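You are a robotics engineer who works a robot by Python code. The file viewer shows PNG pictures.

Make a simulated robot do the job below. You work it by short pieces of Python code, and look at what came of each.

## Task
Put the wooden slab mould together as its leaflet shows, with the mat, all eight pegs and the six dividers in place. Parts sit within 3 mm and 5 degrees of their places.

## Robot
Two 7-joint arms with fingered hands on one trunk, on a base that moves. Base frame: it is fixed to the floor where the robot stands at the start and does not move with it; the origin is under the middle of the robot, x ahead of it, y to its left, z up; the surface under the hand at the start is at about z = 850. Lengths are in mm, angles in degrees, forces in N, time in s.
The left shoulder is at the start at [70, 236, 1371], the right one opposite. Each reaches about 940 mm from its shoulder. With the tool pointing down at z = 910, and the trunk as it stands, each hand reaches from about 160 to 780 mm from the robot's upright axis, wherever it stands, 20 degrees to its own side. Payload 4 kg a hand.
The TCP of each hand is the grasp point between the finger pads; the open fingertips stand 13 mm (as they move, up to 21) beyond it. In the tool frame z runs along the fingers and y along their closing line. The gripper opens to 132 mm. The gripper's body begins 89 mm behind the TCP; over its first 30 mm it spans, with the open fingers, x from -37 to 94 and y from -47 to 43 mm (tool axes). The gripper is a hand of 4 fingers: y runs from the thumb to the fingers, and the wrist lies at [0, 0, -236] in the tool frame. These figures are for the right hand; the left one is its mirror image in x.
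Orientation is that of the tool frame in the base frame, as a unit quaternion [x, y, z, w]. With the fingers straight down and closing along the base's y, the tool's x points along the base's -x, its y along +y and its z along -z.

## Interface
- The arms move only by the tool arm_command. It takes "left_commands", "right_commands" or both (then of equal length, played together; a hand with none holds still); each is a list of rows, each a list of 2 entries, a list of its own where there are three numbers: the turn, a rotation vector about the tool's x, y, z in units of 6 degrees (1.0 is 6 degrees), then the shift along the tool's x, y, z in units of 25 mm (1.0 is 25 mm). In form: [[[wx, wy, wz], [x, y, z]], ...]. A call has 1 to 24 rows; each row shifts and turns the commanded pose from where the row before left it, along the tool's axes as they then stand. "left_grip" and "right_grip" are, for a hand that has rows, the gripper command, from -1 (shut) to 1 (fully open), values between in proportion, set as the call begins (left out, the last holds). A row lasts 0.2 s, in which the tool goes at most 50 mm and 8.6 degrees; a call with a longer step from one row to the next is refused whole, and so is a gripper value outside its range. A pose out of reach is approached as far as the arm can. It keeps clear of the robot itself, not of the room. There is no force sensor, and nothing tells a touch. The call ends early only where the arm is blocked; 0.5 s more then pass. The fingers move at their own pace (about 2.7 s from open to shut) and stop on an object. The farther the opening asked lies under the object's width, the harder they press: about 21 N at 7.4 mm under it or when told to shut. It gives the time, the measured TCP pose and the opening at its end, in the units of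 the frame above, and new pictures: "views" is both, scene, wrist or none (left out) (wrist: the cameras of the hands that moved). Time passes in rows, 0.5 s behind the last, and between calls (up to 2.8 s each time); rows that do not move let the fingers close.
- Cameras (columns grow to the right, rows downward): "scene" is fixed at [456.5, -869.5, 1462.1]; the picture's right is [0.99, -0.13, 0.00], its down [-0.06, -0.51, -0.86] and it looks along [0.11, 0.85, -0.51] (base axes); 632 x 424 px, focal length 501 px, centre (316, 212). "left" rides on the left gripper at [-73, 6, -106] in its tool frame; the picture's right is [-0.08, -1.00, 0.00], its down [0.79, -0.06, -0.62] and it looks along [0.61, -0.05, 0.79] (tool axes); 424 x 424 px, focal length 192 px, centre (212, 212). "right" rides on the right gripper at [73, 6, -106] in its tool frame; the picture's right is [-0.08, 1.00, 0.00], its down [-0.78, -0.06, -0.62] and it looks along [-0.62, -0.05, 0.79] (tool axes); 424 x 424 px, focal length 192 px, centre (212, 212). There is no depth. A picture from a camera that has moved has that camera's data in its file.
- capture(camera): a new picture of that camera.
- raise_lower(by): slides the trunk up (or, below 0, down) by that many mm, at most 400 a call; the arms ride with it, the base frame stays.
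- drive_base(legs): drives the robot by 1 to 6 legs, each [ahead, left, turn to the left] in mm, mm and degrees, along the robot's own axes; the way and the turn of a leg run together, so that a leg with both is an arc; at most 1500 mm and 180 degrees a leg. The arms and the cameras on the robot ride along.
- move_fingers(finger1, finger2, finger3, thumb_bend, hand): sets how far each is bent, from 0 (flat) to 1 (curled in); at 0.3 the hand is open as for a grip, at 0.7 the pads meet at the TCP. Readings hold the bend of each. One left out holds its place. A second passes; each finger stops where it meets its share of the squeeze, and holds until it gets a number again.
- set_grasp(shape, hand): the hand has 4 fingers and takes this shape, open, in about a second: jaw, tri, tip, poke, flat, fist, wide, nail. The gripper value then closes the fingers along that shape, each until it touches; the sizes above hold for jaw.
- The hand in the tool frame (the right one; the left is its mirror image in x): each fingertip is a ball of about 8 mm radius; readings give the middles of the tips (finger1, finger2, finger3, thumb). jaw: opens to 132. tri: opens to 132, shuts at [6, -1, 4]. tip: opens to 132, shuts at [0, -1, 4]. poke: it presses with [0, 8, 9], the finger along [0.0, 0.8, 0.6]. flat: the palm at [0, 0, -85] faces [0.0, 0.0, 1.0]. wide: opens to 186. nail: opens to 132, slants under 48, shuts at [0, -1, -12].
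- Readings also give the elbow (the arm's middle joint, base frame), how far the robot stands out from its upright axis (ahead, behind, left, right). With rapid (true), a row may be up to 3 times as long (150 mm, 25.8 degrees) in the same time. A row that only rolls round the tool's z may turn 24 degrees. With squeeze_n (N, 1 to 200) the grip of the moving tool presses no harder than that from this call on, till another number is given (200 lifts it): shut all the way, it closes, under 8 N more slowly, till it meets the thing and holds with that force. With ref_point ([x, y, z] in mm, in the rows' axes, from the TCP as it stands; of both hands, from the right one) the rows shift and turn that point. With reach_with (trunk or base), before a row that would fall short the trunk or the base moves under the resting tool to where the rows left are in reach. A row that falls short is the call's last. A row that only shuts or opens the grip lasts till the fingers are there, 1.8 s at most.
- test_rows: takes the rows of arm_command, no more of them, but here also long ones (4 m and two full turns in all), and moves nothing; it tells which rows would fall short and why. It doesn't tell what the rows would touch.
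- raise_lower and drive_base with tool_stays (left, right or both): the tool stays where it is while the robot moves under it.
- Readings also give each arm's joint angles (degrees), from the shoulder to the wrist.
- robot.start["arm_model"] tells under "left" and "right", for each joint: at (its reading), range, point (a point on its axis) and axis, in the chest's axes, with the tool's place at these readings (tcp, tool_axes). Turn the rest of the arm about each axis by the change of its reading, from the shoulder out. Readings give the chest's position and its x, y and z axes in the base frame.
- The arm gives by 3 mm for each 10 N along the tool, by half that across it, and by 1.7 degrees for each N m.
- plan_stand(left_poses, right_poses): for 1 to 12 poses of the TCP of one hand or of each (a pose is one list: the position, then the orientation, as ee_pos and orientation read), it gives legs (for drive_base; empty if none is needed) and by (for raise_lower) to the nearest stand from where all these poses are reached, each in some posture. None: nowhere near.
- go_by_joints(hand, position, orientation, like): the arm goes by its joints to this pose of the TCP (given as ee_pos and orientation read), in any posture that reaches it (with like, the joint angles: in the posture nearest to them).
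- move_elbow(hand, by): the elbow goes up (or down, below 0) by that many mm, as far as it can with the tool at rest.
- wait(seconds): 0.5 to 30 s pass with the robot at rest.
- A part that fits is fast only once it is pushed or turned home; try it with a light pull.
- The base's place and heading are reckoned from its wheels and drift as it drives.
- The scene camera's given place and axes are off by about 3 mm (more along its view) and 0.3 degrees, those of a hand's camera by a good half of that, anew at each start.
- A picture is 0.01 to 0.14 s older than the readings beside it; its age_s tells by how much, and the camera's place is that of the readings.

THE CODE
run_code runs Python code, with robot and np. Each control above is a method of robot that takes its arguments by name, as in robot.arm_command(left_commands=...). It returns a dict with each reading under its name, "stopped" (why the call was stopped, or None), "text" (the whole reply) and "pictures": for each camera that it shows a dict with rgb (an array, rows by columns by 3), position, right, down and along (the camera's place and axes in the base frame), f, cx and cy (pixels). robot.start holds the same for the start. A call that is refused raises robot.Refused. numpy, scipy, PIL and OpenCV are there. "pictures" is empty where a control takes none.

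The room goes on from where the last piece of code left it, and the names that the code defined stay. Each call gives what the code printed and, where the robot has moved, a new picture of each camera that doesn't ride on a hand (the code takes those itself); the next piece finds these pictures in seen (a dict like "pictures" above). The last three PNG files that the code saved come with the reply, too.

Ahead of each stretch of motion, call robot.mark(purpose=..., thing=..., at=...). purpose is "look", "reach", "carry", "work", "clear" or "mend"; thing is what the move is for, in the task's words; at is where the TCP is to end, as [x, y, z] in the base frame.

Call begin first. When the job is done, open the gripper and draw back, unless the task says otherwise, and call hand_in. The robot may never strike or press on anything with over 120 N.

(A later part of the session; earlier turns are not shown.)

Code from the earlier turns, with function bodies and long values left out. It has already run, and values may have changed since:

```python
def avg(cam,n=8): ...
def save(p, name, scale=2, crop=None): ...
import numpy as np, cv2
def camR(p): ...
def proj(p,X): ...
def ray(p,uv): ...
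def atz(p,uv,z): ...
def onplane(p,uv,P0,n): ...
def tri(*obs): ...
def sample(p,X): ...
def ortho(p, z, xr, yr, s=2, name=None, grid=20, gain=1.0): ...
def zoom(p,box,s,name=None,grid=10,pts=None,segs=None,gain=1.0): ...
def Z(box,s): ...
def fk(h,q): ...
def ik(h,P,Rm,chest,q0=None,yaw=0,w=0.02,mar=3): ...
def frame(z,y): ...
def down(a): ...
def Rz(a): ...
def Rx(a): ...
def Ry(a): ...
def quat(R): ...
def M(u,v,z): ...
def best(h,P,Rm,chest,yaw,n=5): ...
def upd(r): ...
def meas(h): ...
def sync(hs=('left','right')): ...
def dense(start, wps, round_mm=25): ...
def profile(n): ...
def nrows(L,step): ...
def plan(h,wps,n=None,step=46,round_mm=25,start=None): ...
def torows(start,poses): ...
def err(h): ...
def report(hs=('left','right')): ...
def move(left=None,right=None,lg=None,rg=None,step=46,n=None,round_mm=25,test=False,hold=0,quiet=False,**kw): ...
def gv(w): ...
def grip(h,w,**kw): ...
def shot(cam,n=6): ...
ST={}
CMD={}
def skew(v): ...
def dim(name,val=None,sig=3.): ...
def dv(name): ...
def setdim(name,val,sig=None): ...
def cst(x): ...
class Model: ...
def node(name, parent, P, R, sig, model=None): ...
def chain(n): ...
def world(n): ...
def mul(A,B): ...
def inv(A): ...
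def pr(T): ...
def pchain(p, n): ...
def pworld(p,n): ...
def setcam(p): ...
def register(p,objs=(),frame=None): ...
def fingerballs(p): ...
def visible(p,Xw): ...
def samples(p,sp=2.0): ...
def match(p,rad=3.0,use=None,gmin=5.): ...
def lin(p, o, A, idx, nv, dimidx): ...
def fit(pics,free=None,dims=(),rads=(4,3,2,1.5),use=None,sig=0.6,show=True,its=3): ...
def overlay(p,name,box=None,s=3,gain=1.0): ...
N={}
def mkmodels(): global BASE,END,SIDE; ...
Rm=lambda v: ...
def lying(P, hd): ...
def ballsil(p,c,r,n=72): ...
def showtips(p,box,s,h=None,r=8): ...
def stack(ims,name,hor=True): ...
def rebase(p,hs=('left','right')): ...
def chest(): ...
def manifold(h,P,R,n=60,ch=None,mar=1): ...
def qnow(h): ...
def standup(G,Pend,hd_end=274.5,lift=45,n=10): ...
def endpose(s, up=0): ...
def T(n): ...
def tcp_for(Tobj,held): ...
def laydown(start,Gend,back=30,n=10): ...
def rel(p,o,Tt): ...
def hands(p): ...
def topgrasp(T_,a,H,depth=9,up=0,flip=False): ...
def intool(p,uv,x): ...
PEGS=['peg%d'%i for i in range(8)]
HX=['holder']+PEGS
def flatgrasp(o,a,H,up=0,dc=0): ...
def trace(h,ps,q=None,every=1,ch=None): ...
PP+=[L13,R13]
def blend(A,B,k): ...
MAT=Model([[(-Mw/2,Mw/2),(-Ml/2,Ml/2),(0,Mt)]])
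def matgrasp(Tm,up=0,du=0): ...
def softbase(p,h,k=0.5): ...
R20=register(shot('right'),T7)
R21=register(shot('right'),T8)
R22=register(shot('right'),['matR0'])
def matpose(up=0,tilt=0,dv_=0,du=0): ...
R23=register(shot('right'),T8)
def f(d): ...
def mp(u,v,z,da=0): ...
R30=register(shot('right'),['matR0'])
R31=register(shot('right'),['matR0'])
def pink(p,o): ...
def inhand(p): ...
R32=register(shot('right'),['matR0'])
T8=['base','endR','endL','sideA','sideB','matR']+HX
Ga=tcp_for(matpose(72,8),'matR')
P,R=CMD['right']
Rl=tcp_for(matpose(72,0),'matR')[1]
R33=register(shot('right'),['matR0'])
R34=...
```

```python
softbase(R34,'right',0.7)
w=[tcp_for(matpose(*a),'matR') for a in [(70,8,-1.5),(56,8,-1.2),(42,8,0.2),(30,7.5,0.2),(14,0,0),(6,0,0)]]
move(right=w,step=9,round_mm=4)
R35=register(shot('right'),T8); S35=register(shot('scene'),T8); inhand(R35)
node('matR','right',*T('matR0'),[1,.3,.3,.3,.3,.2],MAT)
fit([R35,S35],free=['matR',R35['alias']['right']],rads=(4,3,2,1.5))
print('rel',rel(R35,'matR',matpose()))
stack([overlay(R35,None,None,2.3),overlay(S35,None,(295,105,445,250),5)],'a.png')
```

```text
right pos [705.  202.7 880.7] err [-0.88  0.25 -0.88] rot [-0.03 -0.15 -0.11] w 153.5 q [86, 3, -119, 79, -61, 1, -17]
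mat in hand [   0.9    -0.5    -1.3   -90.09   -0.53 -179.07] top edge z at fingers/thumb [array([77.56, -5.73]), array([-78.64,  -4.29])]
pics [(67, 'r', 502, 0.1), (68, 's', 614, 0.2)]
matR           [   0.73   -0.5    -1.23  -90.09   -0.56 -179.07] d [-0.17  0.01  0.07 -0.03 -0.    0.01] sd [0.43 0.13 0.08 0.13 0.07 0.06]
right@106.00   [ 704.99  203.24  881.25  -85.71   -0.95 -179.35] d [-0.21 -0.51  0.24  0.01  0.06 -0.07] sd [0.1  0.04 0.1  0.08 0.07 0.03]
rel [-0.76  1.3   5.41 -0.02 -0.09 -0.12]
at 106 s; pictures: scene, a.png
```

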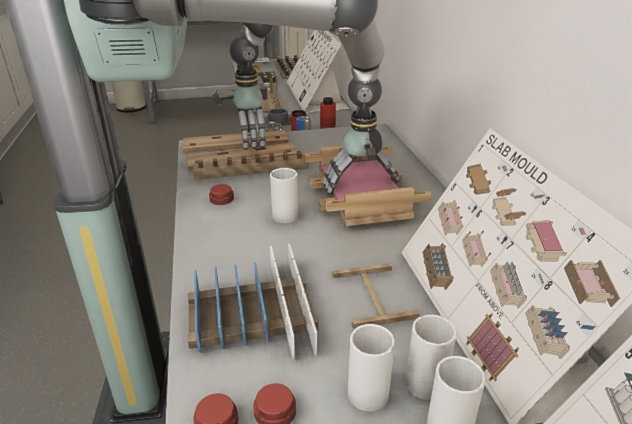

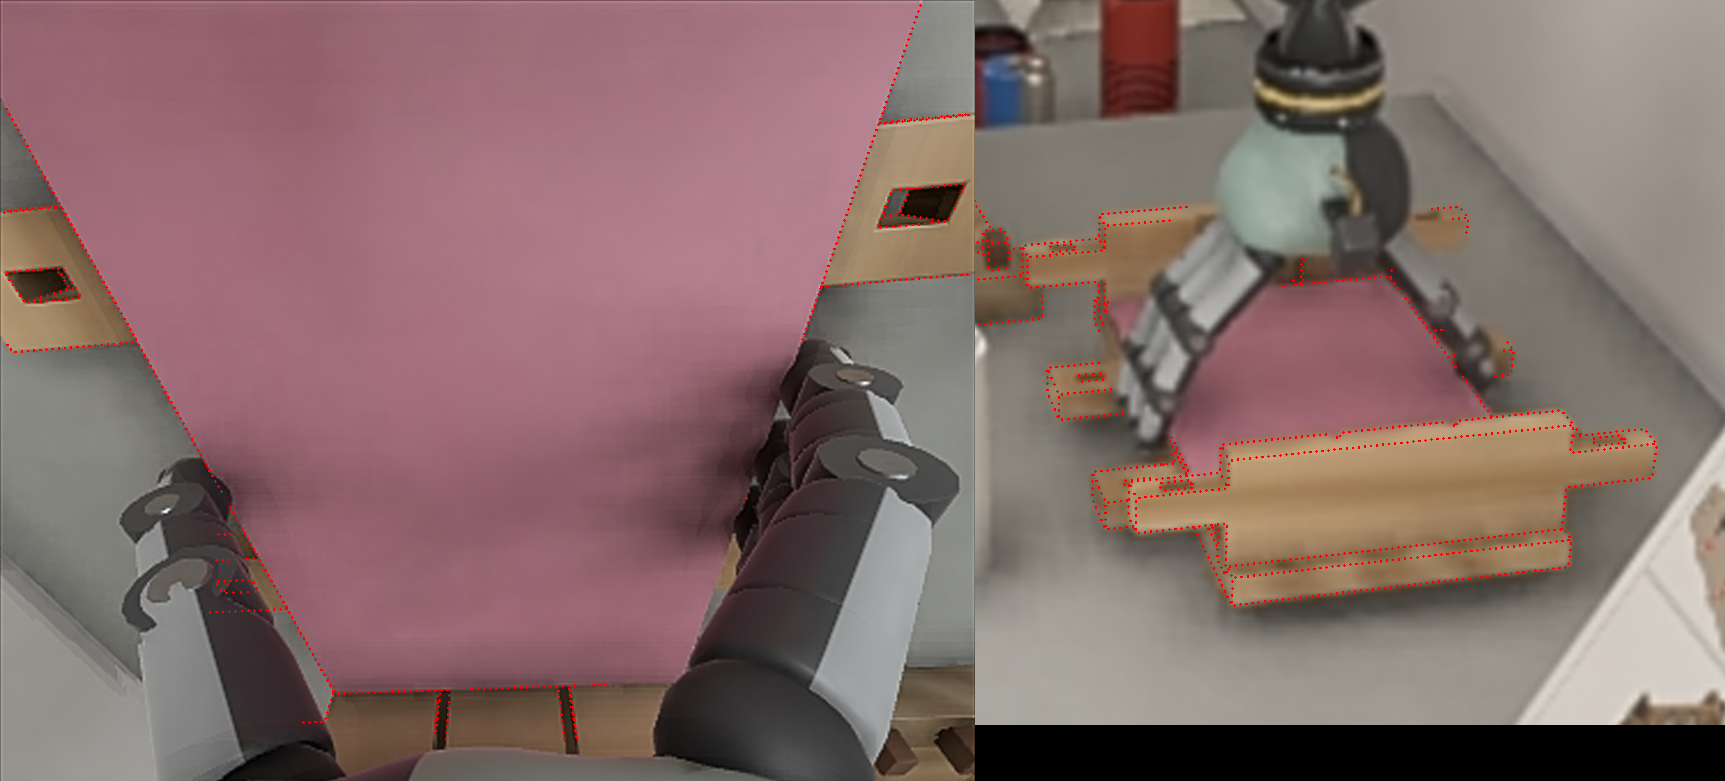

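```python
softbase(R35,'right',0.6)
move(right=[tcp_for(matpose(3.5,0,0.1),'matR'),tcp_for(matpose(-0.3,0,0.1),'matR')],n=3,round_mm=1)
robot.mark(purpose='clear',thing='mat',at=(CMD['right'][0]+[0,0,80]).round().tolist())
r=upd(robot.arm_command(right_commands=[[[0,0,0],[0,0,0]]],right_grip=174/93-1)); report(['right'])
node('matB','base',[0,0,dv('zt')],np.eye(3),[2,2,.3,.1,.1,2],MAT)
T9=['base','endR','endL','matB','sideA','sideB']+HX
R36=register(shot('right'),T9); S36=register(shot('scene'),T9)
fit([R36,S36],free=['matB',R36['alias']['right'],'endL','endR'],rads=(4,3,2,1.5))
stack([overlay(R36,None,None,2.3),overlay(S36,None,(295,105,445,250),5)],'a.png')
```

```text
right pos [705.7 202.8 875. ] err [-0.13  0.7  -0.55] rot [-0.06 -0.22 -0.12] w 153.5 q [86, 3, -119, 79, -61, 0, -17]
right pos [705.6 202.8 875.2] err [-0.23  0.7  -0.35] rot [-0.06 -0.22 -0.12] w 173.7 q [86, 3, -119, 78, -61, 0, -17]
pics [(69, 'r', 604, 0.13), (70, 's', 618, 0.17)]
matB           [-0.78  0.53 26.36 -0.21 -0.02 -0.02] d [-0.78  0.53  0.09 -0.02 -0.02 -0.21] sd [0.13 0.3  0.09 0.06 0.08 0.04]
right@109.00   [ 705.1   202.23  876.49  -85.74   -0.98 -179.34] d [-0.67  0.13  0.93  0.01  0.06 -0.04] sd [0.12 0.04 0.08 0.05 0.07 0.03]
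endL           [  0.04 128.05  21.22 179.9    0.16   0.18] d [-0.41  0.01 -0.04  0.14  0.06 -0.08] sd [0.19 0.58 0.28 0.89 0.18 0.35]
endR           [  -0.41 -127.95   20.94   -0.08    0.01    0.11] d [ 0.06 -0.23 -0.03  0.16 -0.    0.01] sd [0.51 0.69 0.28 0.8  0.17 0.34]
at 109 s; pictures: scene, a.png
```

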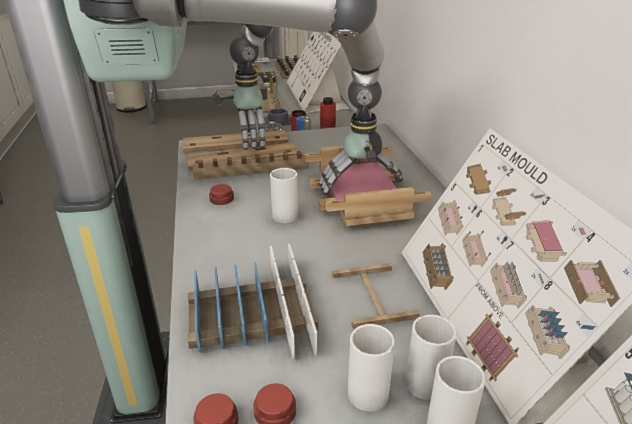

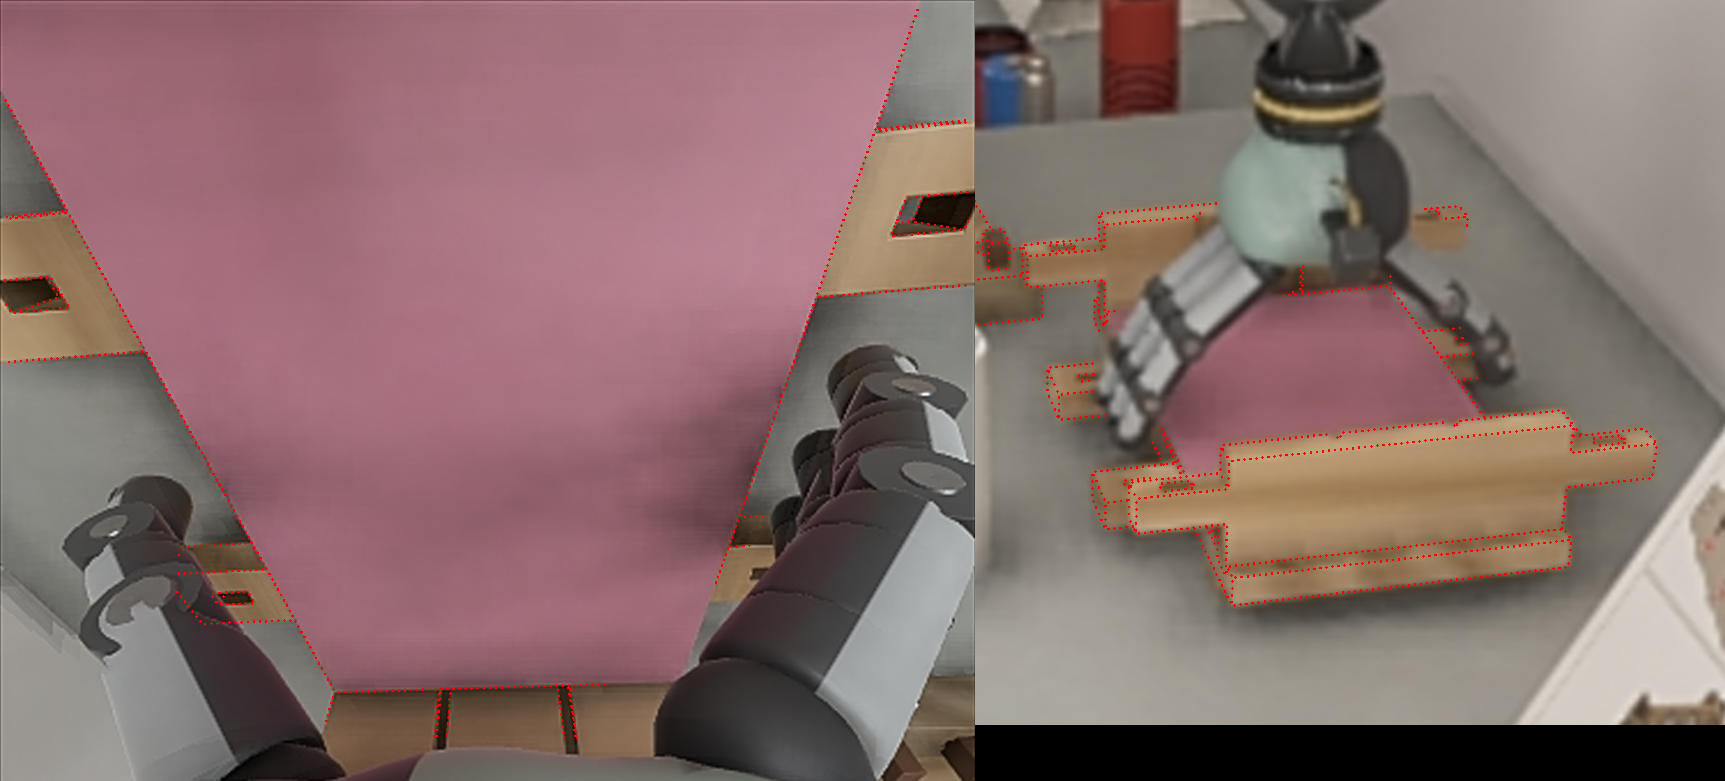

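```python
L37=register(shot('left'),T9); fit([L37],free=[L37['alias']['left']],rads=(3,2,1.5))
softbase(L37,'left',0.7); softbase(R36,'right',0.5)
G=flatgrasp('sideB',28,dv('Hs'),-0.5,-2); P,R=CMD['right']; print(pr(G))
robot.mark(purpose='reach',thing='first side board',at=G[0].round().tolist())
move(left=[(G[0]+[0,0,25],G[1]),G],right=[(P+[0,0,60],R),(P+[-25,15,100],Rz(12)@R)],step=26,round_mm=8,squeeze_n=200)
upd(robot.set_grasp(shape='jaw',hand='right'))
L38=register(shot('left'),T9); R38=register(shot('right'),T9); S38=register(shot('scene'),T9)
fit([L38,R38,S38],free=hands(L38)+['matB','endL','endR'],rads=(4,3,2,1.5))
D=mul(inv(world('sideB')),pworld(L38,'left')); print('tips (a,b,c)',[(D[0]+D[1]@np.array(t_)) for t_ in ST['left_fingertips']])
stack([overlay(L38,None,None,2),overlay(R38,None,None,2)],'a.png')
```

```text
pics [(71, 'l', 1337, 0.18)]
left@109.00    [ 437.22  469.83  915.54    8.89    0.35 -179.96] d [-0.53  0.62  0.29  0.01  0.05 -0.04] sd [0.04 0.05 0.04 0.03 0.03 0.02]
[ 440.92  468.91  864.63    9.03    0.   -180.  ]
left pos [444.2 467.7 866.7] err [ 3.28 -1.21  2.07] rot [ 0.24 -0.1  -0.2 ] w 95.8 q [56, 64, -100, 134, -68, -39, 72]
right pos [680.7 215.4 975.2] err [ 0.24 -1.77 -0.82] rot [0.12 0.03 0.24] w 174.3 q [98, 5, -115, 92, -66, 6, -19]
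pics [(72, 'l', 1201, 0.24), (73, 'r', 1035, 0.12), (74, 's', 676, 0.18)]
left@111.80    [ 443.69  468.14  865.57    8.88   -0.09 -179.71] d [-0.61 -0.51  1.27  0.1   0.03 -0.04] sd [0.05 0.02 0.03 0.02 0.03 0.02]
right@111.80   [ 680.97  216.28  976.4   -73.62   -0.88 -179.48] d [ 0.25  0.64  1.06  0.07  0.04 -0.1 ] sd [0.15 0.08 0.08 0.04 0.05 0.02]
matB           [-0.82  0.06 26.35 -0.21 -0.01 -0.  ] d [-0.82  0.06  0.08 -0.   -0.01 -0.21] sd [0.09 0.25 0.13 0.08 0.09 0.05]
endL           [  0.03 128.42  21.23 179.58   0.19  -1.11] d [-0.42  0.38 -0.03  1.43  0.02 -0.4 ] sd [0.16 0.42 0.23 0.42 0.14 0.17]
endR           [  -0.44 -127.95   20.94   -0.09    0.01    0.15] d [ 0.03 -0.23 -0.04  0.19 -0.   -0.  ] sd [0.51 0.69 0.28 0.8  0.17 0.34]
tips (a,b,c) [array([ 7.18,  1.82, 95.29]), array([30.88,  2.06, 95.76]), array([54.08,  2.59, 95.82]), array([ 30.77,   3.93, -18.24])]
at 112 s; pictures: scene, a.png
```

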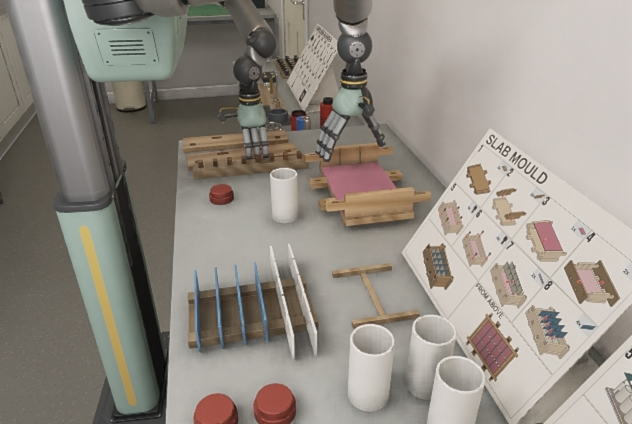

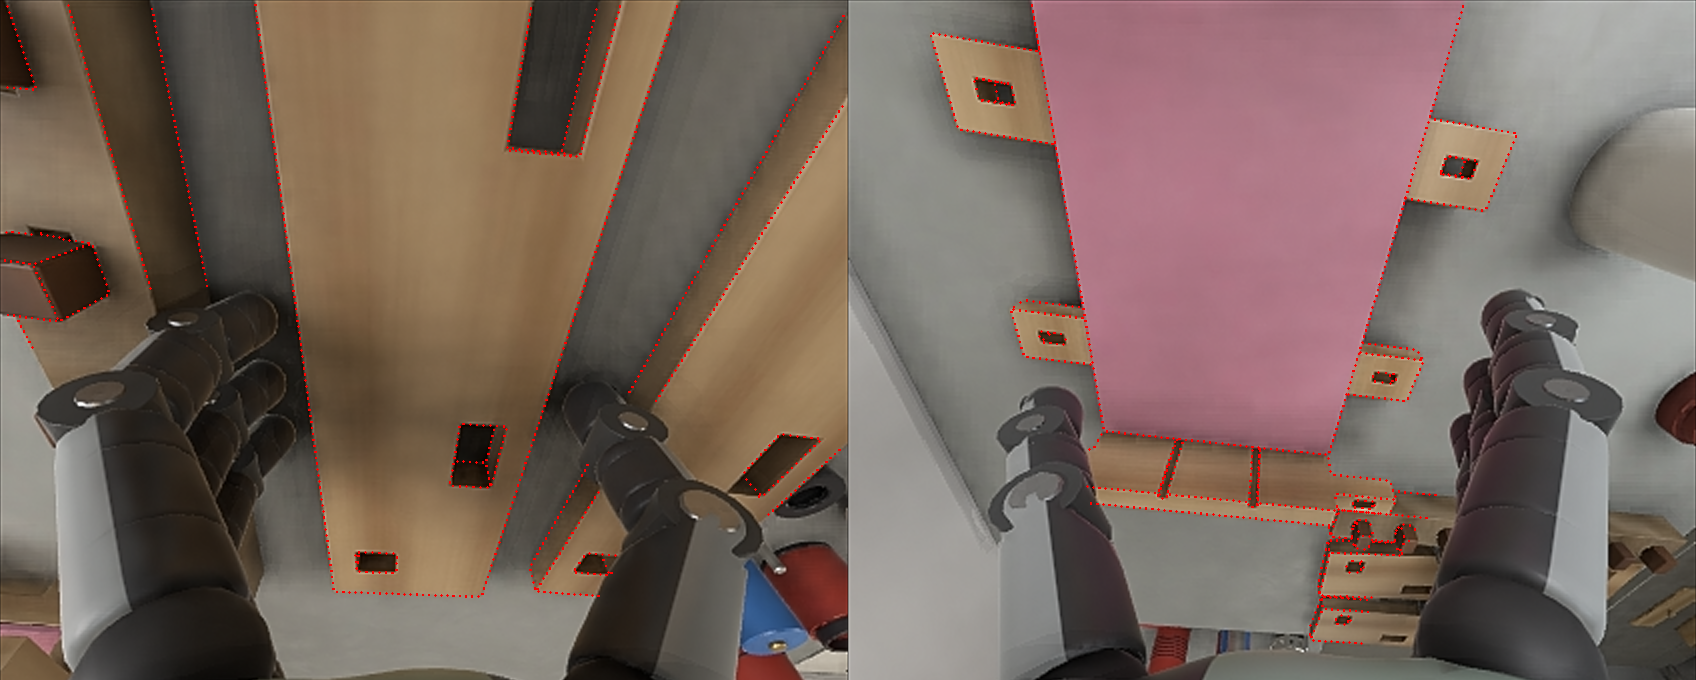

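```python
grip('left',60)
L39=register(shot('left'),T9); fit([L39],free=[L39['alias']['left']],rads=(3,2,1.5),use=['sideA','holder','base']+PEGS,show=False)
node('sBL','left',*mul(inv(pworld(L39,'left')),world('sideB')),[3,3,3,3,3,3],SIDE); L39['objs']=['sBL']
fit([L39],free=['sBL'],rads=(4,2,1.5))
softbase(L39,'left',0.5); softbase(R38,'right',0.5)
def standup2(G,Pend,lift=32,n=10,bulge=(25,15)):
    w=standup(G,Pend,lift=lift,n=n)
    return [w[0]]+[(P+np.array([bulge[0],bulge[1],0])*np.sin(np.pi*(i+1)/n)*(1-(i+1)/n)*2,R) for i,(P,R) in enumerate(w[1:])]
HP=[632,360,1000]
w=standup2(CMD['left'],HP)
Tb=mul(w[-1],T('sBL')); Gr=topgrasp(Tb,-22,dv('Hs'),depth=21,up=55,flip=True); print(pr(Tb),pr(Gr))
P,R=CMD['right']
wr=[(P+[0,0,60],Rz(10)@R),(Gr[0]+[20,-70,45],blend((P,R),Gr,.8)[1]),(Gr[0]+[0,0,25],Gr[1]),Gr]
ps=move(left=w,right=wr,step=38,test=True)
q=trace('left',ps['left'],every=3); q=trace('right',ps['right'],every=4)
```

```text
left pos [445.  467.7 865.4] err [ 4.08 -1.21  0.77] rot [ 0.36 -0.2  -0.08] w 74.5 q [55, 64, -100, 134, -68, -39, 72]
  tips [[-22.9, 43.9, 5.4], [0.3, 44.8, 5.7], [22.2, 43.6, 5.4], [0.7, -48.3, 3.9]]
pics [(75, 'l', 531, 0.15)]
sBL            [-30.84 -40.8    8.09  -0.1   -0.1  -90.65] d [ 0.76 -1.27  0.35 -0.42 -0.1  -0.08] sd [0.14 0.02 0.11 0.15 0.04 0.02]
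[601.89 349.51 959.2    4.4    0.1   -0.65] [ 580.15  347.82 1072.62    4.4     0.1   179.35]
17 rows: every row is in reach
left fingertips at the last pose, as now bent (base frame): [[610.0, 353.0, 1043.0], [633.0, 355.0, 1043.0], [656.0, 356.0, 1044.0], [633.0, 356.0, 951.0]]
right fingertips at the last pose, as now bent (base frame): [[608.0, 274.0, 1067.0], [585.0, 272.0, 1067.0], [562.0, 271.0, 1067.0], [573.0, 422.0, 1066.0]]
0 [443. 468. 879.] [ 57.  66. -99. 136. -70. -37.  73.] 0.0 [ 402.  740. 1274.]
3 [495. 462. 923.] [ 60.  79. -93. 134. -56. -17.  54.] 0.0 [ 346.  772. 1322.]
6 [542. 445. 955.] [ 60.  84. -91. 126. -43.   5.  42.] 0.0 [ 321.  779. 1337.]
9 [572. 418. 986.] [ 58.  83. -91. 118. -30.  24.  39.] 0.0 [ 322.  778. 1333.]
12 [ 598.  388. 1000.] [ 51.  77. -92. 108. -14.  41.  39.] 0.0 [ 346.  768. 1303.]
15 [ 627.  363. 1000.] [ 42.  66. -88.  94.   1.  57.  45.] 0.0 [ 376.  741. 1245.]
0 [681. 217. 988.] [  99.    4. -115.   92.  -67.    7.  -21.] 0.0 [ 607.  -32. 1411.]
4 [ 662.  231. 1055.] [ 107.    4. -111.   98.  -69.   13.  -35.] 0.0 [ 598.  -30. 1462.]
8 [ 630.  255. 1088.] [ 112.    1. -109.  101.  -68.   17.  -50.] 0.0 [ 588.  -12. 1491.]
12 [ 598.  287. 1115.] [ 116.   -3. -107.  103.  -67.   22.  -64.] 0.0 [ 575.   15. 1515.]
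16 [ 580.  348. 1073.] [ 113.  -15. -110.   94.  -63.   21.  -75.] 0.0 [ 567.   82. 1491.]
at 113 s; pictures: scene
```

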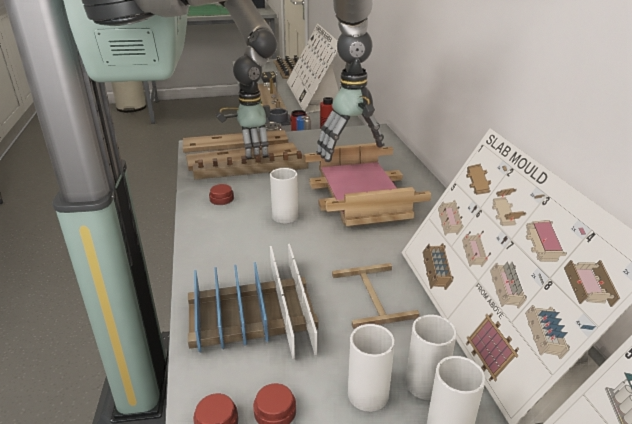

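```python
robot.mark(purpose='carry',thing='first side board',at=HP)
move(left=w,right=wr,rg=gv(42),n=21)
print(ST['left_fingertips'])
node('sBL2','left',*T('sBL'),[3,3,3,4,4,4],SIDE); T10=['base','endR','endL','matB','sideA','sBL2']+HX
L40=register(shot('left'),T10); R40=register(shot('right'),T10); S40=register(shot('scene'),T10)
ST_=['base','endR','endL','matB','sideA']+HX
fit([L40,R40],free=hands(L40),rads=(4,2),use=ST_,show=False)
fit([L40,R40,S40],free=['sBL2']+hands(L40),rads=(5,4,3,2,1.5))
stack([overlay(L40,None,None,2),overlay(R40,None,None,2)],'a.png'); overlay(S40,'b.png',(230,60,450,235),6)
```

```text
left pos [631.  361.3 999. ] err [-1.   1.3 -1. ] rot [ 0.1  -0.48  0.2 ] w 73.4 q [41, 64, -88, 93, 4, 58, 46]
right pos [ 580.8  344.7 1069. ] err [ 0.65 -3.12 -3.62] rot [-0.04  0.16  0.3 ] w 42.2 q [113, -14, -109, 96, -64, 20, -74]
[[-23.6, 42.2, 5.9], [-0.4, 42.4, 5.7], [23.2, 42.4, 5.6], [-0.2, -49.2, 3.5]]
pics [(76, 'l', 1014, 0.16), (77, 'r', 1196, 0.23), (78, 's', 836, 0.18)]
sBL2           [-30.57 -42.08   8.88   0.34   1.77 -89.68] d [ 0.27 -1.28  0.78  0.97  1.87  0.42] sd [0.07 0.02 0.07 0.09 0.03 0.02]
left@117.90    [630.37 360.85 998.86   4.3   -0.61  90.18] d [-1.11 -0.32  0.93  0.13 -0.13 -0.35] sd [0.11 0.09 0.09 0.05 0.04 0.04]
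right@117.90   [ 579.25  345.15 1069.94    4.59    0.18  179.36] d [-0.55  0.17 -0.2   0.04  0.03 -0.05] sd [0.23 0.12 0.14 0.03 0.07 0.02]
at 118 s; pictures: scene, a.png, b.png
```

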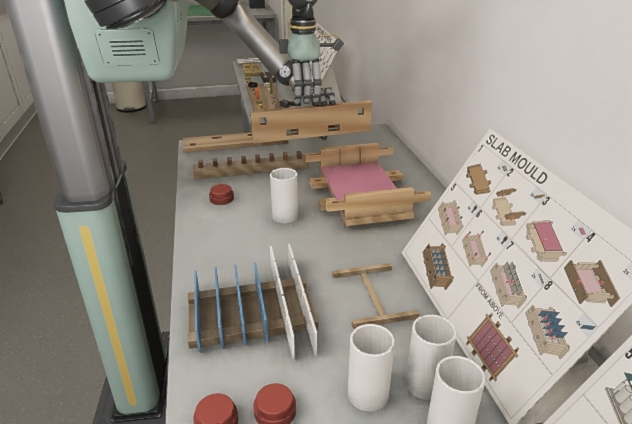

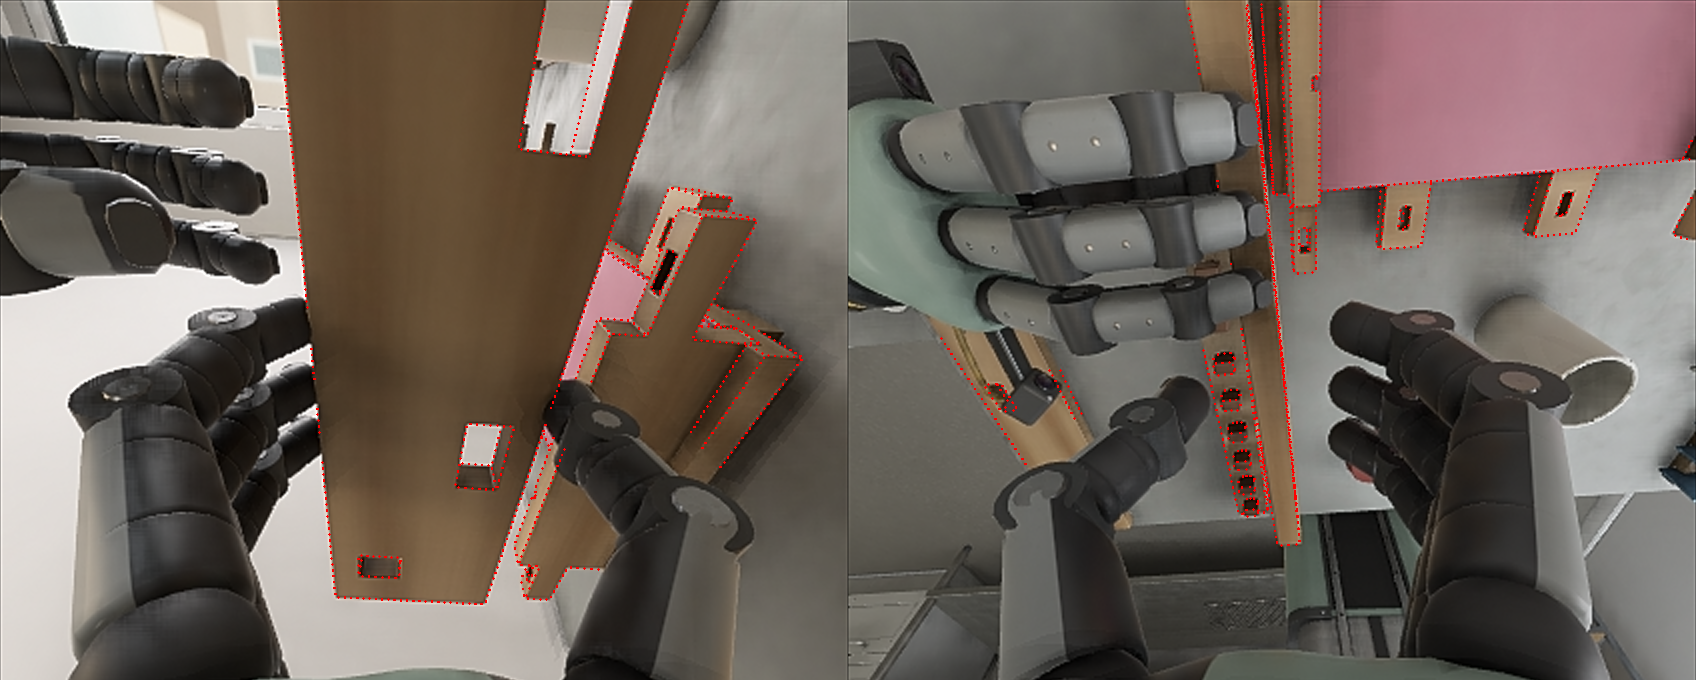

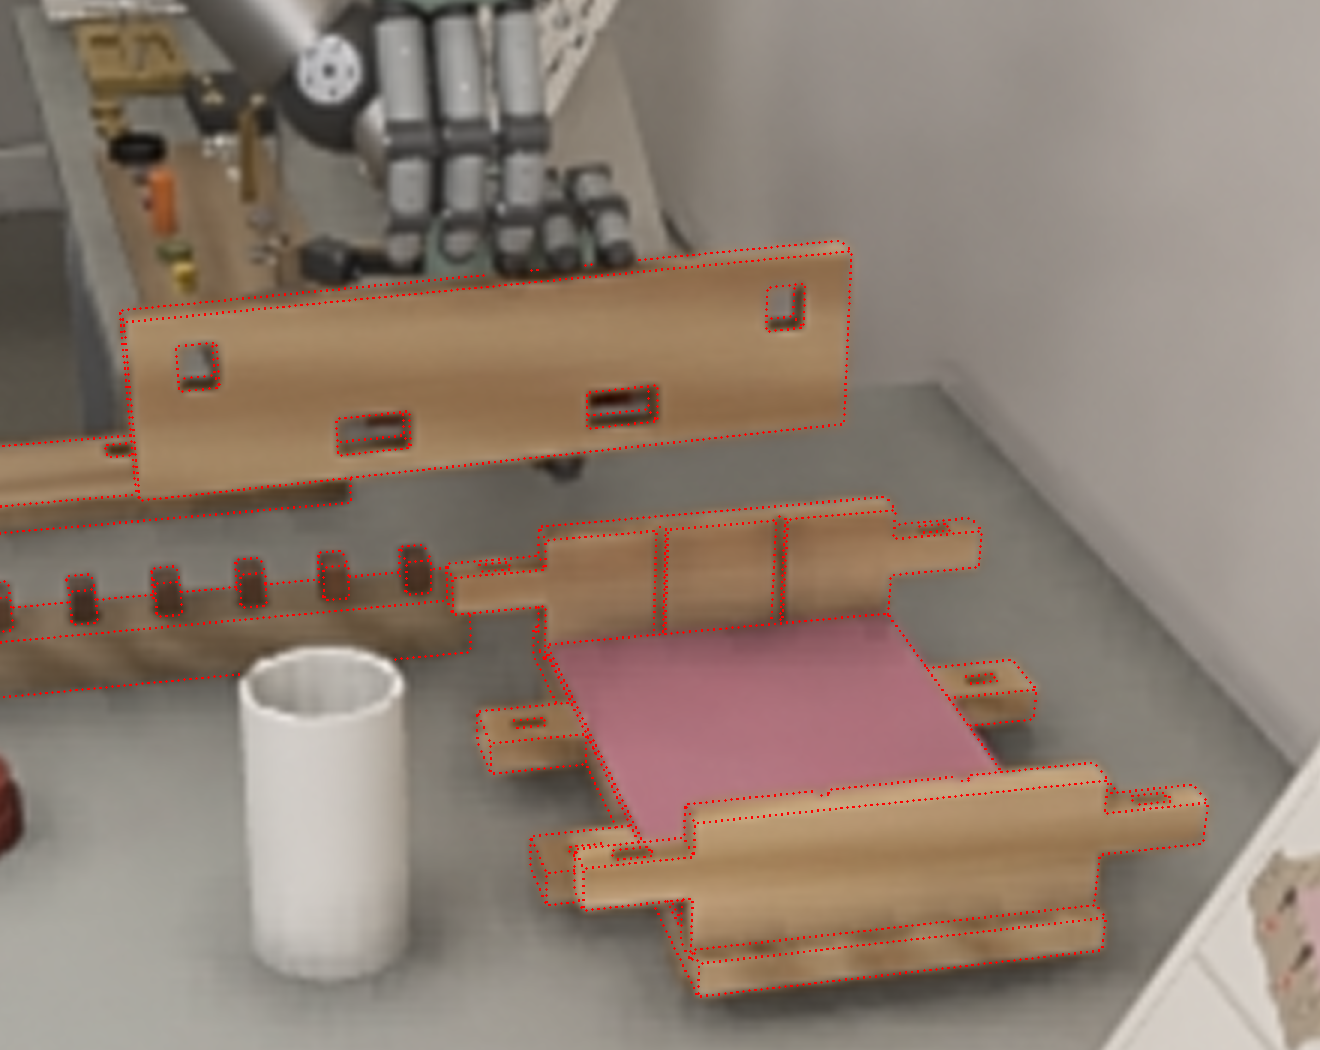

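```python
for k in ('endR','endL'):
    N[k]['sig']=np.array([1,1,.3,.15,.1,.6]); N[k]['R0']=np.eye(3) if k=='endR' else Rz(180); N[k]['P0']=np.array([0,-128. if k=='endR' else 128.,21.0])
R23['objs']=['base','endR','endL','sideA','sideB']+HX
PP+=[R23,R36,L38,R38,S38,L40,R40,S40]
for p in PP: p.pop('pts',None)
setdim('psx',dv('psx'),0); setdim('psy',dv('psy'),0); setdim('psl',dv('psl'),0)
fit(PP,dims='all',rads=(1.5,1.5),show='obj'); print(N['table']['P'],pr(T('cam_left')),pr(T('cam_right')))
softbase(R40,'right',0.7); softbase(R40,'left',0.5)
Tb=pworld(R40,'sBL2'); Gr=topgrasp(Tb,-22,dv('Hs'),depth=21,flip=True)
robot.mark(purpose='reach',thing='first side board',at=Gr[0].round().tolist())
move(right=[Gr],step=25)
grip('right',0)
robot.mark(purpose='clear',thing='first side board',at=CMD['left'][0].round().tolist())
grip('left',97)
node('sBR','right',*mul(inv(Gr),Tb),[3,3,3,4,4,4],SIDE); T11=['base','endR','endL','matB','sideA','sBR']+HX
L41=register(shot('left'),T11); R41=register(shot('right'),T11); S41=register(shot('scene'),T11)
fit([L41,R41],free=hands(L41),rads=(4,2),use=ST_,show=False)
fit([L41,R41,S41],free=['sBR']+hands(L41),rads=(8,6,4,3,2,1.5))
stack([overlay(L41,None,None,2),overlay(R41,None,None,2)],'a.png'); overlay(S41,'b.png',(230,60,450,235),6)
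```

```text
pics [(0, 's', 763, 0.12), (2, 'l', 855, 0.11), (1, 'r', 709, 0.13), (5, 'l', 1081, 0.11), (4, 'r', 752, 0.1), (6, 'l', 1308, 0.13), (7, 'l', 1130, 0.15), (8, 'l', 1318, 0.14), (9, 'l', 1110, 0.14), (10, 'l', 1054, 0.13), (11, 'r', 679, 0.09), (12, 's', 713, 0.14), (13, 'l', 979, 0.12), (14, 'r', 657, 0.12), (15, 's', 699, 0.14), (16, 'l', 384, 0.12), (17, 'r', 632, 0.1), (18, 's', 568, 0.18), (21, 'l', 486, 0.14), (22, 'r', 455, 0.13), (24, 'l', 807, 0.14), (25, 'r', 633, 0.12), (27, 'l', 741, 0.14), (28, 'r', 650, 0.12), (30, 'l', 1342, 0.14), (31, 'r', 761, 0.2), (48, 'r', 878, 0.13), (69, 'r', 603, 0.13), (72, 'l', 1201, 0.16), (73, 'r', 1020, 0.12), (74, 's', 681, 0.18), (76, 'l', 1042, 0.14), (77, 'r', 881, 0.18), (78, 's', 832, 0.17)]
base           [706.66 201.32   0.     4.53   0.    -0.  ] d [-0.84  0.9   0.   -0.    0.    0.01] sd [0.2  0.22 0.   0.   0.   0.04]
end1           [659.6  510.42   7.   -86.64   0.    90.  ] d [-1.29  3.05  0.    0.    0.   -0.02] sd [0.21 0.21 0.   0.   0.   0.04]
end2           [824.02 527.4    7.   -77.08  -0.    90.  ] d [-0.22  3.1  -0.    0.   -0.    0.02] sd [0.27 0.26 0.   0.   0.   0.05]
sideA          [386.97 618.64   7.     5.08   0.    90.  ] d [-2.99  3.97 -0.    0.    0.    0.04] sd [0.34 0.31 0.   0.   0.   0.04]
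sideB          [407.19 502.14   7.     9.04  -0.    90.  ] d [-2.81  3.09  0.    0.   -0.   -0.03] sd [0.3  0.25 0.   0.   0.   0.04]
holder         [435.75 376.69  -0.     5.02   0.     0.  ] d [-1.75 -2.31 -0.    0.    0.   -0.18] sd [0.3  0.22 0.   0.   0.   0.05]
peg0           [-132.84   -0.01   28.17   -0.11    0.09   -0.22] d [-0.37 -0.01  0.17 -0.22  0.09 -0.11] sd [0.51 0.52 0.51 1.65 1.63 2.38]
peg1           [-94.81   0.09  28.39  -0.19  -0.29   0.48] d [-0.18  0.09  0.39  0.48 -0.29 -0.19] sd [0.47 0.52 0.48 1.64 1.54 2.25]
peg2           [-57.16   0.33  28.29  -0.86   0.42   1.99] d [-0.38  0.33  0.29  1.99  0.4  -0.87] sd [0.2  0.21 0.27 0.52 0.46 0.4 ]
peg3           [-19.21   0.18  28.13   1.19   0.85   1.83] d [-0.29  0.18  0.13  1.82  0.87  1.18] sd [0.2  0.16 0.21 0.45 0.37 0.37]
peg4           [18.48  0.22 27.79 -0.1  -0.11  0.42] d [-0.44  0.22 -0.21  0.42 -0.11 -0.1 ] sd [0.39 0.37 0.31 1.42 1.32 1.68]
peg5           [56.76  0.14 28.24 -0.4   0.72  0.6 ] d [-0.02  0.14  0.24  0.61  0.71 -0.4 ] sd [0.33 0.33 0.29 1.33 1.13 1.35]
peg6           [95.02 -0.21 27.98 -0.22  0.03  0.54] d [ 0.4  -0.21 -0.02  0.54  0.03 -0.22] sd [0.31 0.28 0.2  1.26 0.99 0.73]
peg7           [132.75   0.2   27.99   0.68   0.65   1.66] d [ 0.28  0.2  -0.01  1.66  0.66  0.67] sd [0.21 0.18 0.2  0.49 0.43 0.38]
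mat            [ 649.87 -174.11   12.02    5.06    0.07   -0.03] d [-0.13 -3.11  0.02 -0.04  0.07  0.26] sd [0.4  0.55 0.29 0.12 0.16 0.08]
end1L          [ 43.79 -29.24   7.56   0.08   0.06 -89.73] d [-0.48  0.03  0.34  0.19 -0.07 -0.06] sd [0.24 0.25 0.31 0.19 0.07 0.05]
end1L2         [ 43.79 -29.71   8.35  -0.05  -0.28 -89.24] d [-0.39 -0.38  1.39  0.53 -0.34 -0.1 ] sd [0.23 0.25 0.3  0.17 0.06 0.05]
end1R          [  33.46   -2.01   49.39 -178.99    0.68  178.8 ] d [-2.54 -1.31  0.95  1.2  -0.67  1.02] sd [0.24 0.29 0.37 0.18 0.06 0.05]
endR           [  -0.32 -128.07   20.97   -0.08    0.01   -0.01] d [-0.32 -0.07 -0.03 -0.01  0.01 -0.08] sd [0.1  0.16 0.13 0.12 0.05 0.04]
end2L          [ 47.27 -29.93   9.37  -0.22  -0.03 -90.  ] d [-0.2  -0.07  0.23  0.1   0.01 -0.06] sd [0.23 0.25 0.31 0.21 0.08 0.05]
end2L2         [ 47.09 -30.61  10.6   -0.49  -0.84 -89.78] d [-0.37 -0.71  1.51  0.19 -0.85 -0.29] sd [0.25 0.25 0.32 0.2  0.07 0.05]
end2R          [  36.25   -4.04   47.91 -179.7     0.71  179.06] d [ 1.25 -2.74 -0.57  0.94 -0.71  0.31] sd [0.25 0.28 0.39 0.17 0.07 0.06]
endL           [  0.02 127.99  20.99 179.78   0.06  -0.26] d [ 0.02 -0.01 -0.01  0.26 -0.06 -0.22] sd [0.07 0.16 0.1  0.11 0.05 0.06]
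matB           [-0.82 -0.06 26.5  -0.2  -0.04 -0.05] d [-0.82 -0.06  0.23 -0.05 -0.04 -0.2 ] sd [0.07 0.23 0.17 0.05 0.07 0.03]
sBL2           [-30.77 -42.08   9.16   0.31   1.78 -89.66] d [ 0.07 -1.28  1.06  0.98  1.88  0.39] sd [0.26 0.25 0.3  0.14 0.05 0.04]
W=157.65(0.14) t=14.40(0.02) tb=14.38(0.05) Lb=291.67(0.25) zt=26.44(0.08) Li=239.80(0.22) gw=16.24(0.09) gd=5.96(0.13) vt=54.97(0.05) tw=29.65(0.05) tl=40.87(0.06) h0=13.94(0.08) h1=28.68(0.08) hw=6.99(0.06) He=58.47(0.06) c0=26.86(0.04) c1=44.48(0.05) sa=26.99(0.04) sw=5.24(0.05) sdp=3.72(0.05) tle=41.02(0.05) We=157.54(0.14) Ls=314.21(0.30) Hs=79.41(0.08) ba=55.08(0.07) bw=31.68(0.10) b0=10.70(0.03) b1=27.37(0.04) ea=128.10(0.13) ew=16.95(0.08) e0=46.99(0.07) e1=66.76(0.10) HLn=309.55(0.40) HWd=35.28(0.07) HH=27.30(0.07) ph=16.17(0.14) px=11.51(0.05) py=16.78(0.10) Mw=156.30(0.19) Ml=238.67(0.49) Mt=3.76(0.13)
[ -0.     0.   850.36] [ -73.12    7.17 -104.93  -94.5    -0.02  -38.02] [  75.05    6.72 -107.44   94.45    0.13  -38.1 ]
right pos [ 576.3  346.7 1013.5] err [-2.41  0.99 -0.49] rot [-0.21  0.22 -0.07] w 42.2 q [107, -15, -114, 95, -60, 13, -75]
right pos [ 576.7  346.9 1013.1] err [-2.01  1.19 -0.89] rot [-0.33  0.21 -0.07] w 11.9 q [107, -15, -114, 95, -60, 13, -75]
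  tips [[22.9, 11.8, 4.7], [-0.3, 12.0, 5.1], [-22.4, 12.3, 5.4], [0.0, -14.9, 3.8]]
left pos [631.  361.6 999.2] err [-0.41  0.93  0.06] rot [ 0.04 -0.15  0.45] w 96.4 q [41, 64, -88, 93, 4, 58, 46]
  tips [[-23.0, 55.8, 5.8], [0.2, 55.7, 6.5], [22.0, 56.6, 6.7], [0.4, -58.1, 4.8]]
pics [(79, 'l', 990, 0.16), (80, 'r', 863, 0.18), (81, 's', 845, 0.17)]
sBR            [  22.05   -2.16   58.43   -0.05   -0.41 -178.63] d [ 0.05 -0.86  0.02  1.37 -0.41 -0.04] sd [0.14 0.15 0.19 0.11 0.08 0.03]
left@122.70    [630.51 361.44 998.52   4.66  -0.43  90.14] d [-0.47 -0.31 -0.09  0.01 -0.03 -0.17] sd [0.1  0.1  0.09 0.05 0.04 0.04]
right@122.70   [ 577.72  346.73 1013.29    6.06   -0.44 -179.9 ] d [ 0.96 -0.87 -0.71 -0.08  0.08 -0.06] sd [0.15 0.08 0.17 0.04 0.06 0.03]
at 123 s; pictures: scene, a.png, b.png
```

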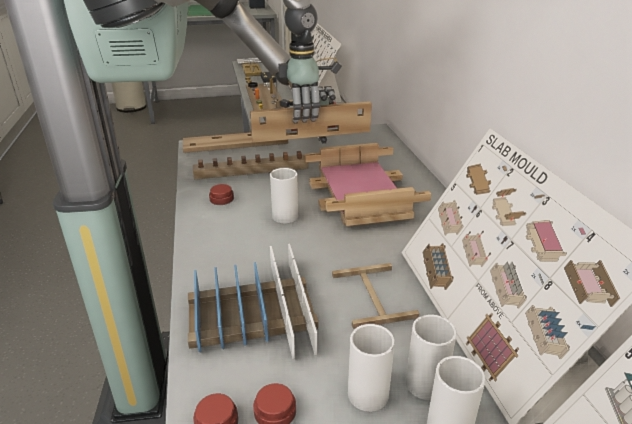

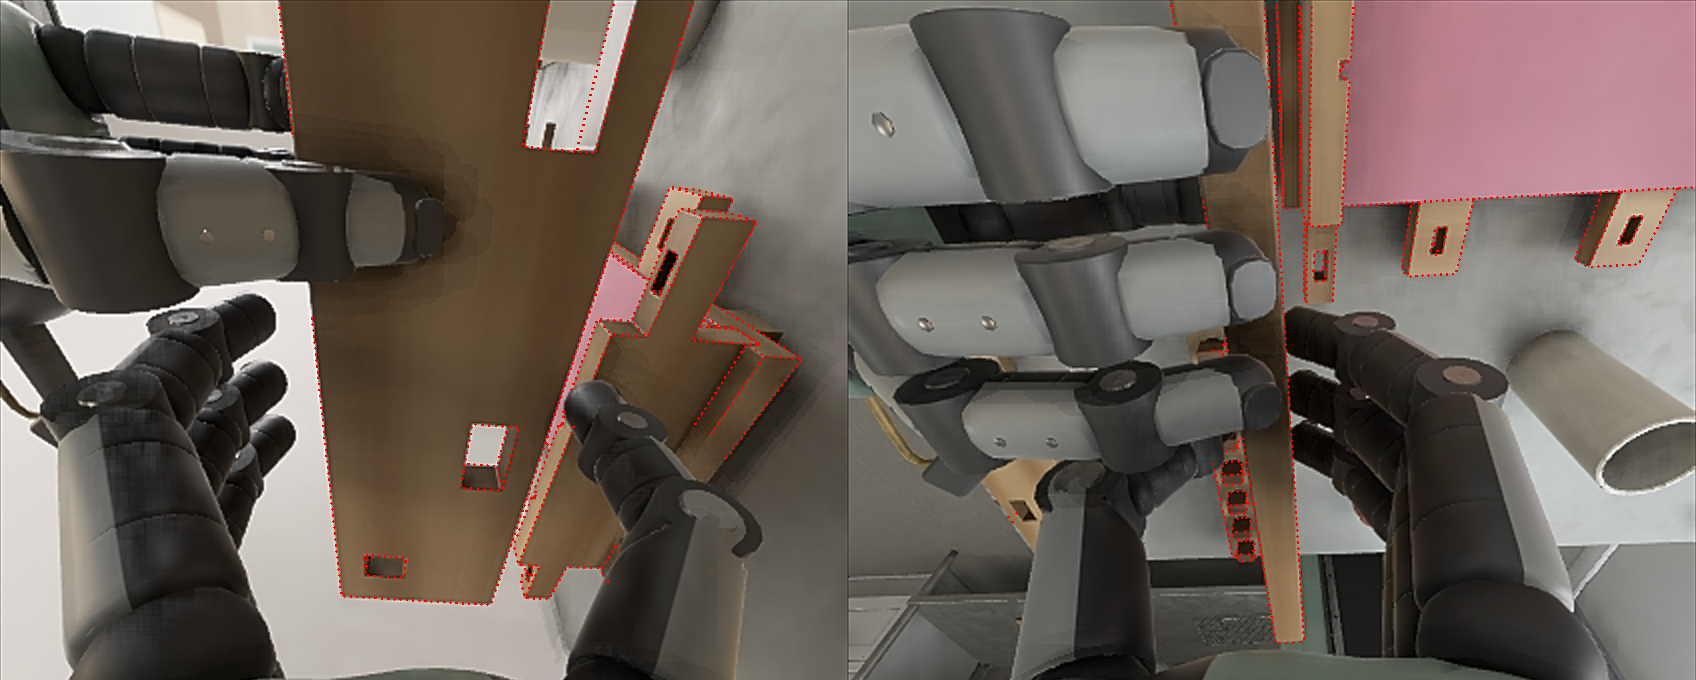

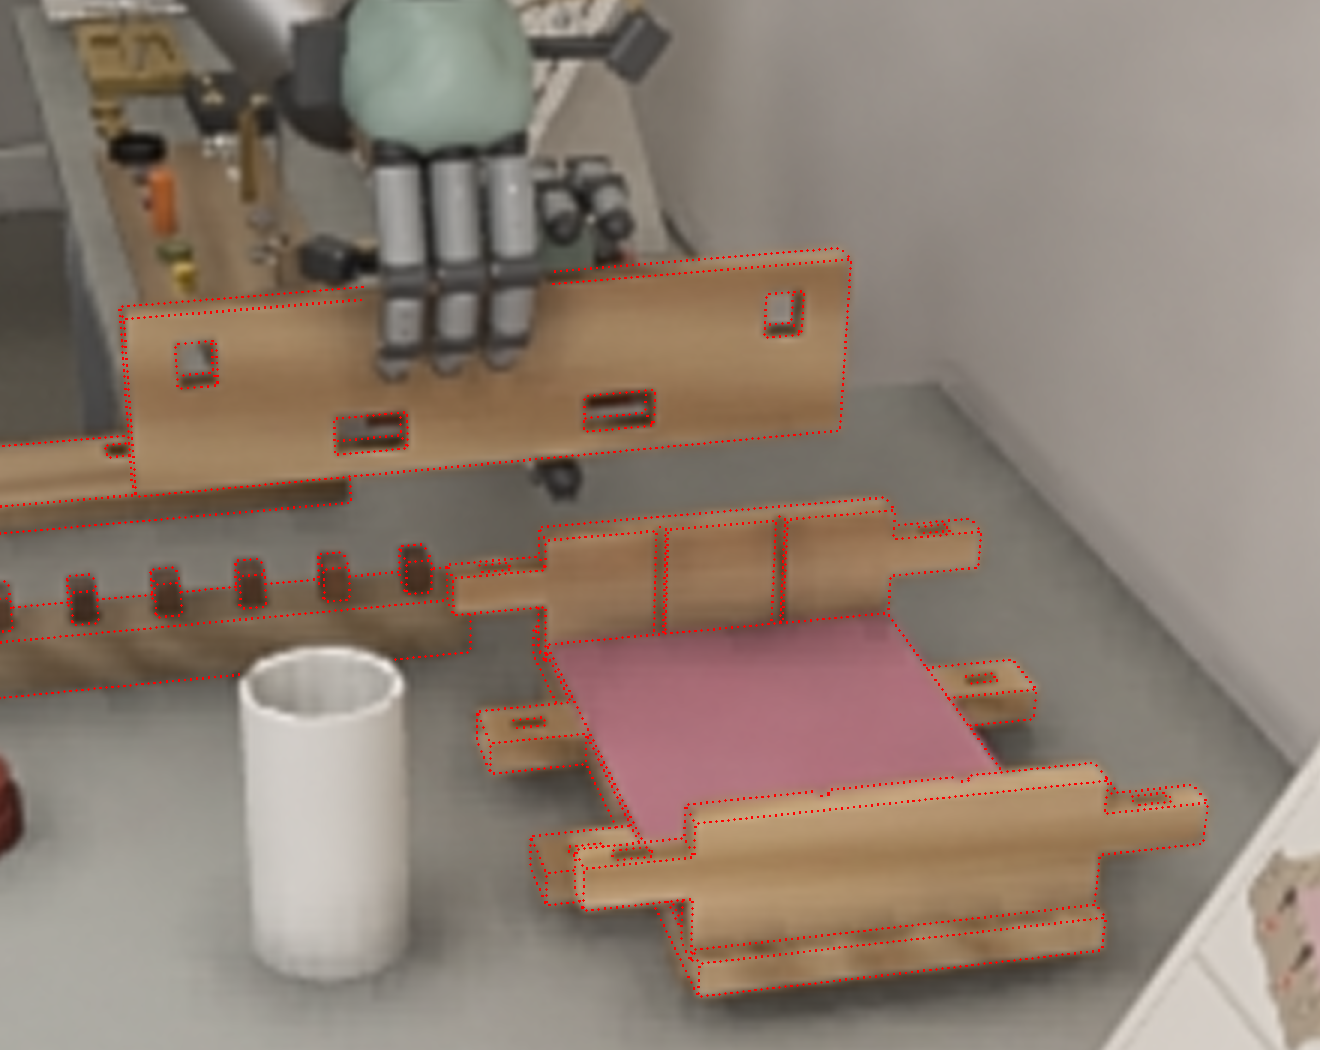

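```python
def sidepose(s,gap=0,up=0,dv_=0): return mul(world('base'),(np.array([s*(dv('W')/2+dv('t')/2+gap),dv_,up]),Rz(-90)))
softbase(R41,'right',0.6); softbase(R41,'left',0.5)
P,R=CMD['right']; Ge=tcp_for(sidepose(1,47,4),'sBR'); print(pr(Ge))
wr=[(P+[5,-40,0],R),(np.array([625,255,1012.]),blend((P,R),Ge,.22)[1]),(np.array([705,215,1008.]),blend((P,R),Ge,.62)[1]),(np.array([790,225,1004.]),blend((P,R),Ge,.95)[1]),(Ge[0]+[0,0,86],Ge[1]),Ge]
G=flatgrasp('sideA',28,dv('Hs'),45,0); G2=(G[0]+[20,0,30],G[1])
wl=laydown(CMD['left'],G2,back=60)+[(G[0]+[0,0,12],G[1]),G]
wl=[(P_+np.array([20,20,0])*np.sin(np.pi*min(1,i/10)),R_) for i,(P_,R_) in enumerate(wl)]
ps=move(left=wl,right=wr,n=24,round_mm=20,test=True)
q=trace('left',ps['left'],every=4); q=trace('right',ps['right'],every=3)
for P_,R_ in ps['right'][::2]:
    Tb=mul((P_,R_),T('sBR')); print([ (Tb[0]+Tb[1]@[a,0,0]).round() for a in (-157,157)])
```

```text
[836.76 234.17 912.66 -85.51  -0.41 178.63]
24 rows: every row is in reach
left fingertips at the last pose, as now bent (base frame): [[402.0, 523.0, 905.0], [425.0, 525.0, 905.0], [448.0, 527.0, 905.0], [415.0, 638.0, 907.0]]
right fingertips at the last pose, as now bent (base frame): [[828.0, 211.0, 910.0], [826.0, 234.0, 910.0], [824.0, 257.0, 910.0], [853.0, 236.0, 912.0]]
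0 [630. 372. 999.] [ 41.  65. -88.  91.   5.  60.  47.] 0.0 [ 377.  739. 1239.]
4 [612. 446. 998.] [ 48.  75. -93.  94.  -7.  60.  40.] 0.0 [ 350.  765. 1291.]
8 [582. 489. 993.] [ 58.  85. -94. 104. -30.  45.  30.] 0.0 [ 312.  781. 1337.]
12 [546. 526. 982.] [ 61.  92. -91. 115. -44.  27.  28.] 0.0 [ 278.  786. 1361.]
16 [502. 554. 966.] [ 62.  96. -89. 126. -54.   7.  32.] 0.0 [ 257.  786. 1374.]
20 [452. 576. 946.] [ 60.  94. -90. 137. -64. -16.  43.] 0.0 [ 266.  786. 1368.]
0 [ 580.  335. 1014.] [ 107.  -14. -115.   96.  -60.   13.  -76.] 0.0 [ 580.   77. 1455.]
3 [ 605.  280. 1013.] [ 107.   -5. -116.  101.  -60.   11.  -71.] 0.0 [ 593.   26. 1457.]
6 [ 637.  249. 1011.] [ 106.   -0. -117.   99.  -62.   11.  -62.] 0.0 [ 599.   -3. 1450.]
9 [ 671.  232. 1010.] [ 104.    2. -117.   93.  -63.   13.  -54.] 0.0 [ 602.  -16. 1441.]
12 [ 704.  216. 1008.] [ 102.    3. -117.   87.  -65.   14.  -46.] 0.0 [ 604.  -24. 1431.]
15 [ 747.  220. 1006.] [ 100.   -0. -117.   74.  -67.   17.  -39.] 0.0 [ 605.   -4. 1416.]
18 [ 794.  226. 1003.] [  97.   -7. -119.   56.  -70.   23.  -34.] 0.0 [ 602.   34. 1396.]
21 [837. 234. 948.] [  87.  -22. -143.   26.  -60.   44.  -33.] 0.0 [ 575.  111. 1330.]
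22 [837. 234. 925.] [  84.  -22. -146.   25.  -55.   45.  -31.] 1.5 [ 572.  113. 1314.]
23 [837. 234. 913.] [  83.  -22. -146.   24.  -55.   44.  -31.] 3.6 [ 571.  113. 1306.]
[array([446., 322., 955.]), array([758., 356., 956.])]
[array([460., 293., 955.]), array([774., 298., 955.])]
[array([483., 291., 954.]), array([793., 240., 954.])]
[array([511., 296., 953.]), array([807., 191., 953.])]
[array([543., 306., 952.]), array([816., 150., 951.])]
[array([579., 314., 951.]), array([820., 113., 950.])]
[array([619., 321., 950.]), array([820.,  79., 949.])]
[array([667., 336., 949.]), array([822.,  63., 948.])]
[array([718., 349., 947.]), array([822.,  53., 947.])]
[array([773., 359., 945.]), array([823.,  49., 945.])]
[array([827., 368., 920.]), array([852.,  55., 920.])]
[array([827., 368., 866.]), array([852.,  55., 866.])]
at 123 s; pictures: scene
```

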